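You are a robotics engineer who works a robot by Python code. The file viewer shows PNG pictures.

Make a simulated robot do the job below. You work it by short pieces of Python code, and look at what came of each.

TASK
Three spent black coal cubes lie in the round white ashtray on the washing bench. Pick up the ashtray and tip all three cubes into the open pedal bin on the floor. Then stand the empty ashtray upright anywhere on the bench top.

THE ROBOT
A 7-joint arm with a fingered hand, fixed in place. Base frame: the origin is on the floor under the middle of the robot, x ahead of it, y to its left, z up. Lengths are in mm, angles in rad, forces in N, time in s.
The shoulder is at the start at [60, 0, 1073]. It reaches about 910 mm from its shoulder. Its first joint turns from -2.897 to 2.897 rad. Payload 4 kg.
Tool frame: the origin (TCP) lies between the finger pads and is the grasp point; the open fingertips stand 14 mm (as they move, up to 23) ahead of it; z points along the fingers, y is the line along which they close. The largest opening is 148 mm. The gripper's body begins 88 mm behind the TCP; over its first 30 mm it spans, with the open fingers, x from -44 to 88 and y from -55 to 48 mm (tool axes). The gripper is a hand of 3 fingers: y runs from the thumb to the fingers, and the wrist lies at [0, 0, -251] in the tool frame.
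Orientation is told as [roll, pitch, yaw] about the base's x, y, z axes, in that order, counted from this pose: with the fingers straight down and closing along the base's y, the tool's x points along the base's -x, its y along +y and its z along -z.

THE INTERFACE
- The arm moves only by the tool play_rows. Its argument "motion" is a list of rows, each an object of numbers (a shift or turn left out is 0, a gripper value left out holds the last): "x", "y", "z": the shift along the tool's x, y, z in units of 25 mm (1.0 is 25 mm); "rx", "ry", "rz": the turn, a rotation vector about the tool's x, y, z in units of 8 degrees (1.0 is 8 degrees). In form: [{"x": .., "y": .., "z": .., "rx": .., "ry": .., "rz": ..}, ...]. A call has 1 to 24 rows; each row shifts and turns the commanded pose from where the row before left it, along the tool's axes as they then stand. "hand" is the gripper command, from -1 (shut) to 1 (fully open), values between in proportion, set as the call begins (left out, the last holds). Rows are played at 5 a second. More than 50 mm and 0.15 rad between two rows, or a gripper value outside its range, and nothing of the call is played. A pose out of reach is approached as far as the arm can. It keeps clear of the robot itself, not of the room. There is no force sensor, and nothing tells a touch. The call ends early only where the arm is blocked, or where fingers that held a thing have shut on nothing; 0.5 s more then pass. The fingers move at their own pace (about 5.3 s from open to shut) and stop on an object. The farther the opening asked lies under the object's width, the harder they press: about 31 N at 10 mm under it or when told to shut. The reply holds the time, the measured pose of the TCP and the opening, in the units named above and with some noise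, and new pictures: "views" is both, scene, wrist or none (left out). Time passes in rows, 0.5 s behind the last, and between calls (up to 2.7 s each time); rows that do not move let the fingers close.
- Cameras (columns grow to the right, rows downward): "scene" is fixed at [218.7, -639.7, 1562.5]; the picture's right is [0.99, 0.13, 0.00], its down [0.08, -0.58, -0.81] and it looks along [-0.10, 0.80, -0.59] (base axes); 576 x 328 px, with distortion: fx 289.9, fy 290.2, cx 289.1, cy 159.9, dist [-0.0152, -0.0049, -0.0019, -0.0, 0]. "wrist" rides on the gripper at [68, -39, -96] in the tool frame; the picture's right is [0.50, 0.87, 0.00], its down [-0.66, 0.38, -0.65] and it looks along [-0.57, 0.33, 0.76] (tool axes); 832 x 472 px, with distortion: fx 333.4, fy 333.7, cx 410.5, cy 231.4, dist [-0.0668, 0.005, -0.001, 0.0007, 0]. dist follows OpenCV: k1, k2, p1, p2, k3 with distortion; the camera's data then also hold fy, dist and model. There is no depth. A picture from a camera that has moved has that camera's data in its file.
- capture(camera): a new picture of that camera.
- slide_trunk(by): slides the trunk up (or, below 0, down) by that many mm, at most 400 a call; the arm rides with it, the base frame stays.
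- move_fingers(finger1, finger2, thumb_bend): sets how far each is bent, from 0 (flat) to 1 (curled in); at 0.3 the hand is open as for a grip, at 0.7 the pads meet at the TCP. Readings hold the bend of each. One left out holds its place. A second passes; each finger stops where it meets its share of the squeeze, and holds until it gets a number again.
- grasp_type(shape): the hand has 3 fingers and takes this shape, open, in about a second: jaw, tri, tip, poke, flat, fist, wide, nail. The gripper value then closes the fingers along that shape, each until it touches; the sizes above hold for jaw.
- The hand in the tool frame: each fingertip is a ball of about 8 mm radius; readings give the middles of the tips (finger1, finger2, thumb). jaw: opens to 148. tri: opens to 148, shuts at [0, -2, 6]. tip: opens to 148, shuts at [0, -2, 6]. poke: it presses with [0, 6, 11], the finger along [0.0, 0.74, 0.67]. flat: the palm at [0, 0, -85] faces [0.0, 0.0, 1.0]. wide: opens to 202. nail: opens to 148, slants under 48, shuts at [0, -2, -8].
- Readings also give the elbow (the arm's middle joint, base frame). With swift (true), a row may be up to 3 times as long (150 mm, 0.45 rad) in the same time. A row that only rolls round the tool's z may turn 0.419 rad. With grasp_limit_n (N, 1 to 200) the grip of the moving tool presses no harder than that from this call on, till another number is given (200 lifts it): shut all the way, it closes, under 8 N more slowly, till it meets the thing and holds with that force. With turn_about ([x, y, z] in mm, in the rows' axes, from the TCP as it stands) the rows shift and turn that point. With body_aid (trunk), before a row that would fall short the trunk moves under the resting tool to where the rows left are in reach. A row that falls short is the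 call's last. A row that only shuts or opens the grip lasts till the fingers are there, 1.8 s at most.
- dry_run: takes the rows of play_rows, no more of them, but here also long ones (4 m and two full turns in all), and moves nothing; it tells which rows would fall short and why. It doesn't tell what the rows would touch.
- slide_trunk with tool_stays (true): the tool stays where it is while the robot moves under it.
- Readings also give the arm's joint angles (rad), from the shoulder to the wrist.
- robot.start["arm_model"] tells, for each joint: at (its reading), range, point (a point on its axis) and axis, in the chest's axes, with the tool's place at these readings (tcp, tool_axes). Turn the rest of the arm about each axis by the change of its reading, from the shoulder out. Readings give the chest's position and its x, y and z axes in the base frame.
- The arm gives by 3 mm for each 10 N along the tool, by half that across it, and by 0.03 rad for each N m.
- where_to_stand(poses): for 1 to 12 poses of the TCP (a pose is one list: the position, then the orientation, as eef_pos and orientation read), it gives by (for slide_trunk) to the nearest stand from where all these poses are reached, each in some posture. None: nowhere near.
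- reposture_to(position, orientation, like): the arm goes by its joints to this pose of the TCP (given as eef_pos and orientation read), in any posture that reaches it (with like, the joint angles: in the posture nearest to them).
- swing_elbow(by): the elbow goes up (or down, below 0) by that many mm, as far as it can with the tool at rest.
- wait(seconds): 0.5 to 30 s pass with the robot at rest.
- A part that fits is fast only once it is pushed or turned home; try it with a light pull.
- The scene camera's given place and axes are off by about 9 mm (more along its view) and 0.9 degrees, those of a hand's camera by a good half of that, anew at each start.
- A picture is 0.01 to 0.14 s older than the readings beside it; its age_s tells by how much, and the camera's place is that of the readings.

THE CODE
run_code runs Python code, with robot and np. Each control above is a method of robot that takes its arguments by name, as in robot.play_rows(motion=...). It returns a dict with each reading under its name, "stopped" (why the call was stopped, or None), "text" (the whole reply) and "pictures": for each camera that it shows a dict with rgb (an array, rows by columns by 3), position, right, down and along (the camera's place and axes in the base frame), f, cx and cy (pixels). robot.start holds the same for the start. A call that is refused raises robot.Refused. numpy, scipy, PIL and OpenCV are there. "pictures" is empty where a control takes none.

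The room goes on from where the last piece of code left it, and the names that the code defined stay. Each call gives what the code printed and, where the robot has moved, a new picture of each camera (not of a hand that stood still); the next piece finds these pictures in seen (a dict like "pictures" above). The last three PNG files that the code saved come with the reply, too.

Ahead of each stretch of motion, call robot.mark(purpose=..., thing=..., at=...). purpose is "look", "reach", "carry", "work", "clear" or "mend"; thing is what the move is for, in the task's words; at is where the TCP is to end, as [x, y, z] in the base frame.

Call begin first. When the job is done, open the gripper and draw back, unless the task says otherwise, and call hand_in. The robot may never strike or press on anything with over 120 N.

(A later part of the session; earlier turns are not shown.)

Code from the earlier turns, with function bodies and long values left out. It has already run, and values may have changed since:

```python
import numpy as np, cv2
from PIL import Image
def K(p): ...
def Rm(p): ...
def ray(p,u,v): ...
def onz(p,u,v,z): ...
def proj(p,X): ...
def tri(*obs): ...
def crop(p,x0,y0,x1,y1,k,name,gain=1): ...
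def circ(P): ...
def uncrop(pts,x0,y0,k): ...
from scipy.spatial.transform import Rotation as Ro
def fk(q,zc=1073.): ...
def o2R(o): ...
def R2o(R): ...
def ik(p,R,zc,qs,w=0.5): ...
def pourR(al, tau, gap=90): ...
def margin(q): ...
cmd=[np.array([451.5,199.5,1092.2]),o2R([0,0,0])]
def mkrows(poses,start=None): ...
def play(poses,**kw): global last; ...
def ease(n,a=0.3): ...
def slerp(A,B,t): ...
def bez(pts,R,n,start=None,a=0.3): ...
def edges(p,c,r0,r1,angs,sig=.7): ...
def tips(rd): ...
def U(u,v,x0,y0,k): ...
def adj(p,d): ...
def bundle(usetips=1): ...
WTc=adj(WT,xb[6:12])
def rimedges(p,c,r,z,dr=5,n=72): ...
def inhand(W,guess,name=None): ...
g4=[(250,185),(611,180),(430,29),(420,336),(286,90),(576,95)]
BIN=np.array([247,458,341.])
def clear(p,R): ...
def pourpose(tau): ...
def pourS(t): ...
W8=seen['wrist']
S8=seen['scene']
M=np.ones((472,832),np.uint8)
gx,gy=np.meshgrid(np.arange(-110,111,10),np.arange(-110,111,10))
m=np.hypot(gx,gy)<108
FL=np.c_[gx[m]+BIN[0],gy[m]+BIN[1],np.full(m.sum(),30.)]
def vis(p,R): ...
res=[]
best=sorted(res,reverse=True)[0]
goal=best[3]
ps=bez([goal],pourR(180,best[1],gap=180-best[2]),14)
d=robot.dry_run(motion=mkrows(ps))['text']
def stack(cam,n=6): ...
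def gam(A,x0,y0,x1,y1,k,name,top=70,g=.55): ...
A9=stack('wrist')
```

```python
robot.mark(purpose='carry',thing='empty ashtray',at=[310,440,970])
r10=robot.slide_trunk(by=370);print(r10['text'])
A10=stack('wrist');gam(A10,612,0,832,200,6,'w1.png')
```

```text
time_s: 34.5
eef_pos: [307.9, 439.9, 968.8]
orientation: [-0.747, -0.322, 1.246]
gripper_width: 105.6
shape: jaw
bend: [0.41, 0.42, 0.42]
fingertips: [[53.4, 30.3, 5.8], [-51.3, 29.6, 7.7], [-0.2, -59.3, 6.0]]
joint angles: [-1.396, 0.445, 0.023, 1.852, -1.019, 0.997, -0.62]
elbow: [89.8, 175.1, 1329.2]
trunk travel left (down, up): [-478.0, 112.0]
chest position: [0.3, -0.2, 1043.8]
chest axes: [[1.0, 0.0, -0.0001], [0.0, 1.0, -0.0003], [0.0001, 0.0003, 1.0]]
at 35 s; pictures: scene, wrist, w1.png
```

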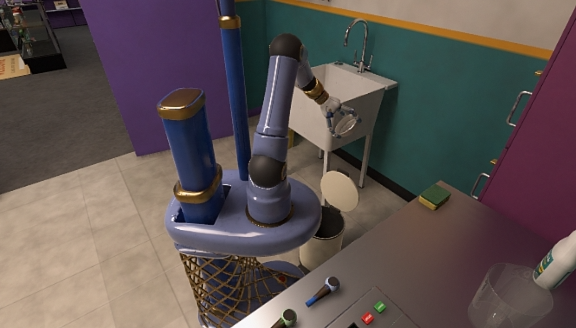

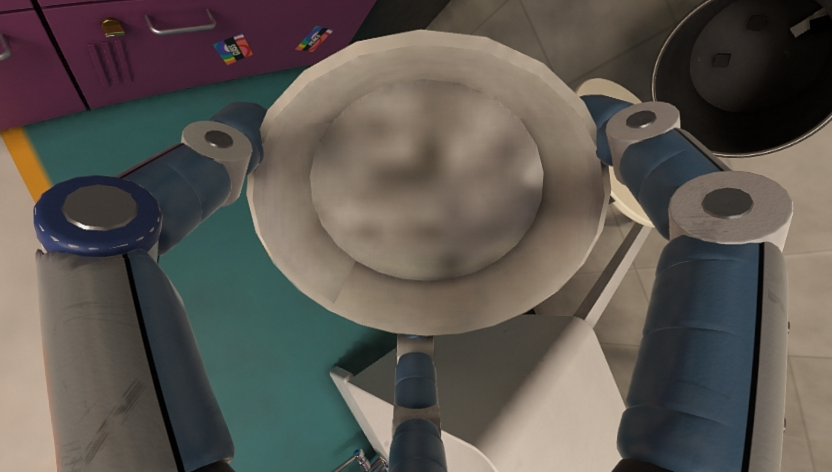

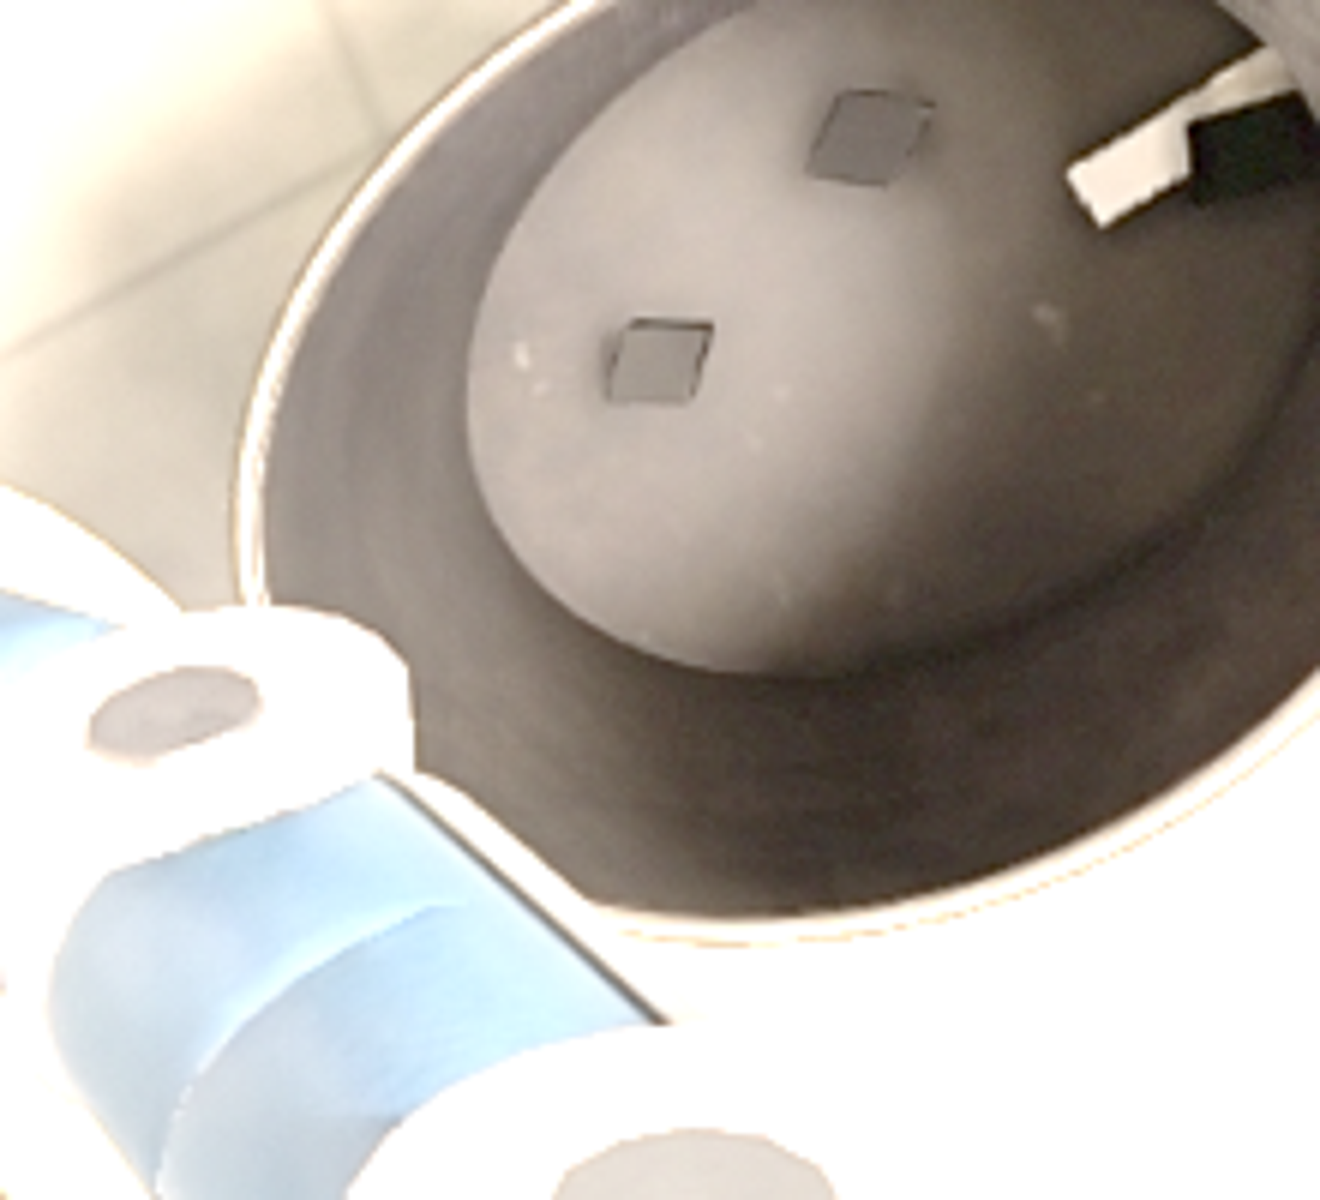

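```python
cmd[0]=np.array([310,440,970.])
xh,_=inhand(dict(rgb=A10),g4);print(xh)
n=np.array([-0.036*.65,0.073*.65,1]);n/=np.linalg.norm(n)
Rset=o2R([0,0,0.05])@Ro.from_rotvec(np.cross(n,[0,0,1])).as_matrix()
goal=[535,-80,880]
ps=bez([[450,130,975],[535,-80,985],[535,-80,945],goal],Rset,24)
e=np.r_[ease(20),np.ones(4)];ps=[(p,slerp(cmd[1],Rset,t)) for (p,_),t in zip(ps,e)]
print(np.array([p for p,_ in ps])[8:]);print(max(np.linalg.norm([r['x'],r['y'],r['z']]) for r in mkrows(ps))*25)
d=robot.dry_run(motion=mkrows(ps))['text'];print(d)
if 'every row is in reach' in d:
    robot.mark(purpose='carry',thing='empty ashtray',at=goal)
    r11=play(ps)
```

```text
[ 3.572  1.626 -7.94  -0.022  0.068]
[[390.851 258.291 973.123]
 [405.602 224.562 973.518]
 [420.29  190.803 973.735]
 [434.911 157.015 973.689]
 [449.465 123.2   973.263]
 [463.947  89.367 972.283]
 [478.347  55.533 970.468]
 [492.636  21.752 967.328]
 [506.736 -11.804 961.874]
 [519.053 -41.33  953.01 ]
 [528.341 -63.765 939.111]
 [533.289 -75.806 920.422]
 [534.728 -79.331 902.989]
 [534.978 -79.946 890.226]
 [535.    -79.999 882.557]
 [535.    -80.    880.   ]]
36.81626845991457
every row is in reach
fingertips at the last pose, as now bent (base frame): [[481.0, -54.0, 873.0], [585.0, -48.0, 869.0], [538.0, -141.0, 876.0]]
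time_s: 39.8
eef_pos: [536.2, -80.7, 878.0]
orientation: [-0.051, 0.02, 0.051]
gripper_width: 105.7
shape: jaw
bend: [0.41, 0.42, 0.42]
fingertips: [[53.2, 28.7, 5.9], [-50.3, 29.3, 6.3], [-0.2, -59.3, 6.0]]
joint angles: [-0.119, 0.592, -0.347, 1.693, 0.173, 0.901, -1.906]
elbow: [276.8, 16.4, 1300.7]
joints allow a turn about the tool's z of: [5.585, -1.92]
trunk travel left (down, up): [-478.0, 112.0]
chest position: [0.8, -0.0, 1043.2]
chest axes: [[1.0, 0.0, 0.0], [0.0, 1.0, -0.0001], [0.0, 0.0001, 1.0]]
cmd [535. -80. 880.] [-0.047  0.023  0.049] stopped None
at 40 s; pictures: scene, wrist
```

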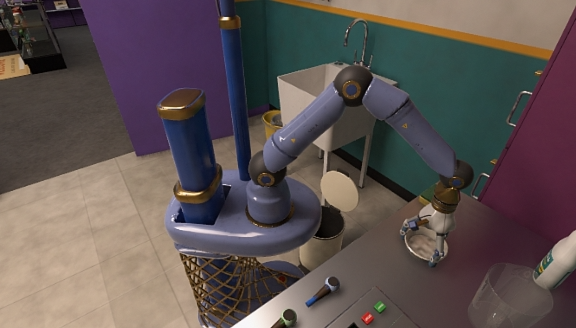

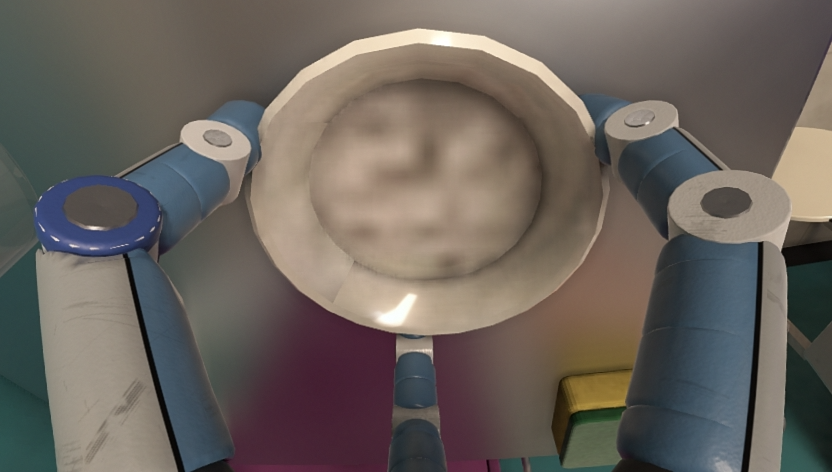

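```python
W11=seen['wrist'];xh,_=inhand(W11,g4);R=o2R(r11['orientation'])
c=np.array(r11['eef_pos'])+R@xh[:3];nn=R@np.array([xh[3],xh[4],1]);print(xh,c,nn)
if abs(c[2]-885.5)<3 and np.hypot(*nn[:2])<.06:
    goal=[530,-75,1000]
    robot.mark(purpose='clear',thing='empty ashtray',at=goal)
    r12=play([(cmd[0],cmd[1])],hand=1,views='wrist')
    Image.fromarray(r12['pictures']['wrist']['rgb']).save('w1.png')
    if r12['gripper_width']>138: r13=play(bez([[535,-80,950],goal],cmd[1],8,a=.45))
```

```text
[ 3.519  1.309 -7.333 -0.033  0.072] [532.745 -79.193 885.326] [ 0.011  0.021 -1.003]
time_s: 41.4
eef_pos: [536.3, -80.6, 877.7]
orientation: [-0.048, 0.019, 0.052]
gripper_width: 147.5
shape: jaw
bend: [0.3, 0.3, 0.3]
fingertips: [[71.0, 41.5, 4.3], [-71.0, 41.1, 6.4], [0.3, -81.8, 5.8]]
joint angles: [-0.115, 0.592, -0.346, 1.693, 0.176, 0.901, -1.909]
elbow: [276.8, 16.4, 1300.7]
joints allow a turn about the tool's z of: [5.585, -1.92]
trunk travel left (down, up): [-478.0, 112.0]
chest position: [0.9, -0.0, 1043.2]
chest axes: [[1.0, 0.0, -0.0001], [0.0, 1.0, -0.0001], [0.0001, 0.0001, 1.0]]
cmd [535. -80. 880.] [-0.047  0.023  0.049] stopped None
time_s: 43.4
eef_pos: [530.4, -75.7, 999.2]
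orientation: [-0.048, 0.019, 0.052]
gripper_width: 147.5
shape: jaw
bend: [0.3, 0.3, 0.3]
fingertips: [[71.0, 41.5, 4.3], [-71.0, 41.1, 6.4], [0.3, -81.8, 5.8]]
joint angles: [-0.164, 0.428, -0.398, 1.555, 0.117, 1.199, -1.869]
elbow: [230.8, 14.8, 1334.2]
joints allow a turn about the tool's z of: [5.585, -1.222]
trunk travel left (down, up): [-478.0, 112.0]
chest position: [0.9, -0.0, 1043.0]
chest axes: [[1.0, 0.0, -0.0001], [0.0, 1.0, -0.0001], [0.0001, 0.0001, 1.0]]
cmd [ 530.  -75. 1000.] [-0.047  0.023  0.049] stopped None
at 43 s; pictures: scene, wrist, w1.png
```

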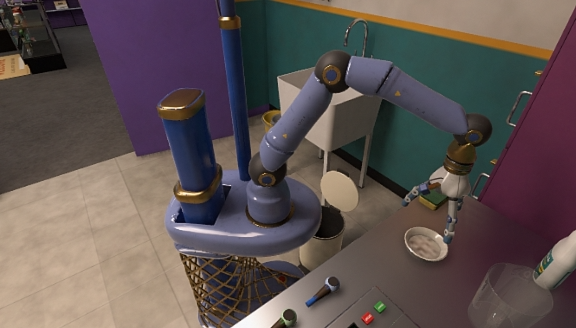

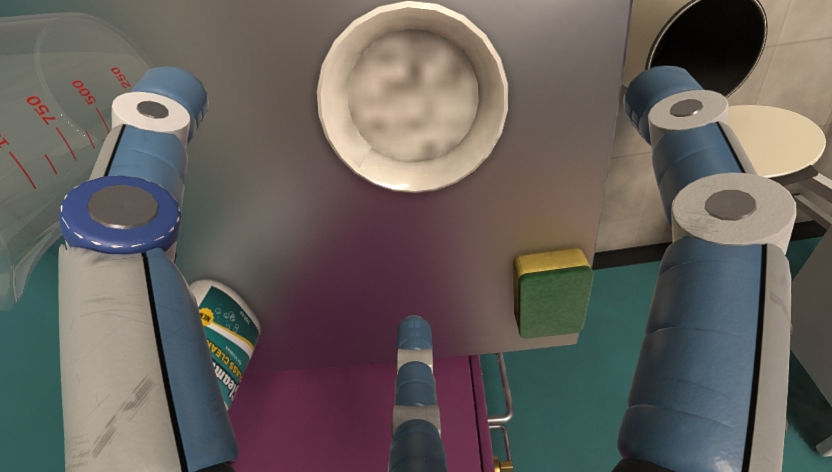

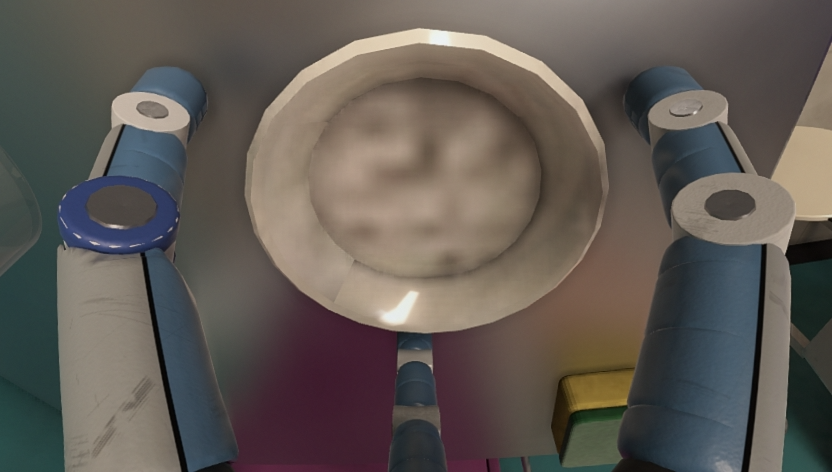

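Request:
hand_in()

```text
Handed in.
```

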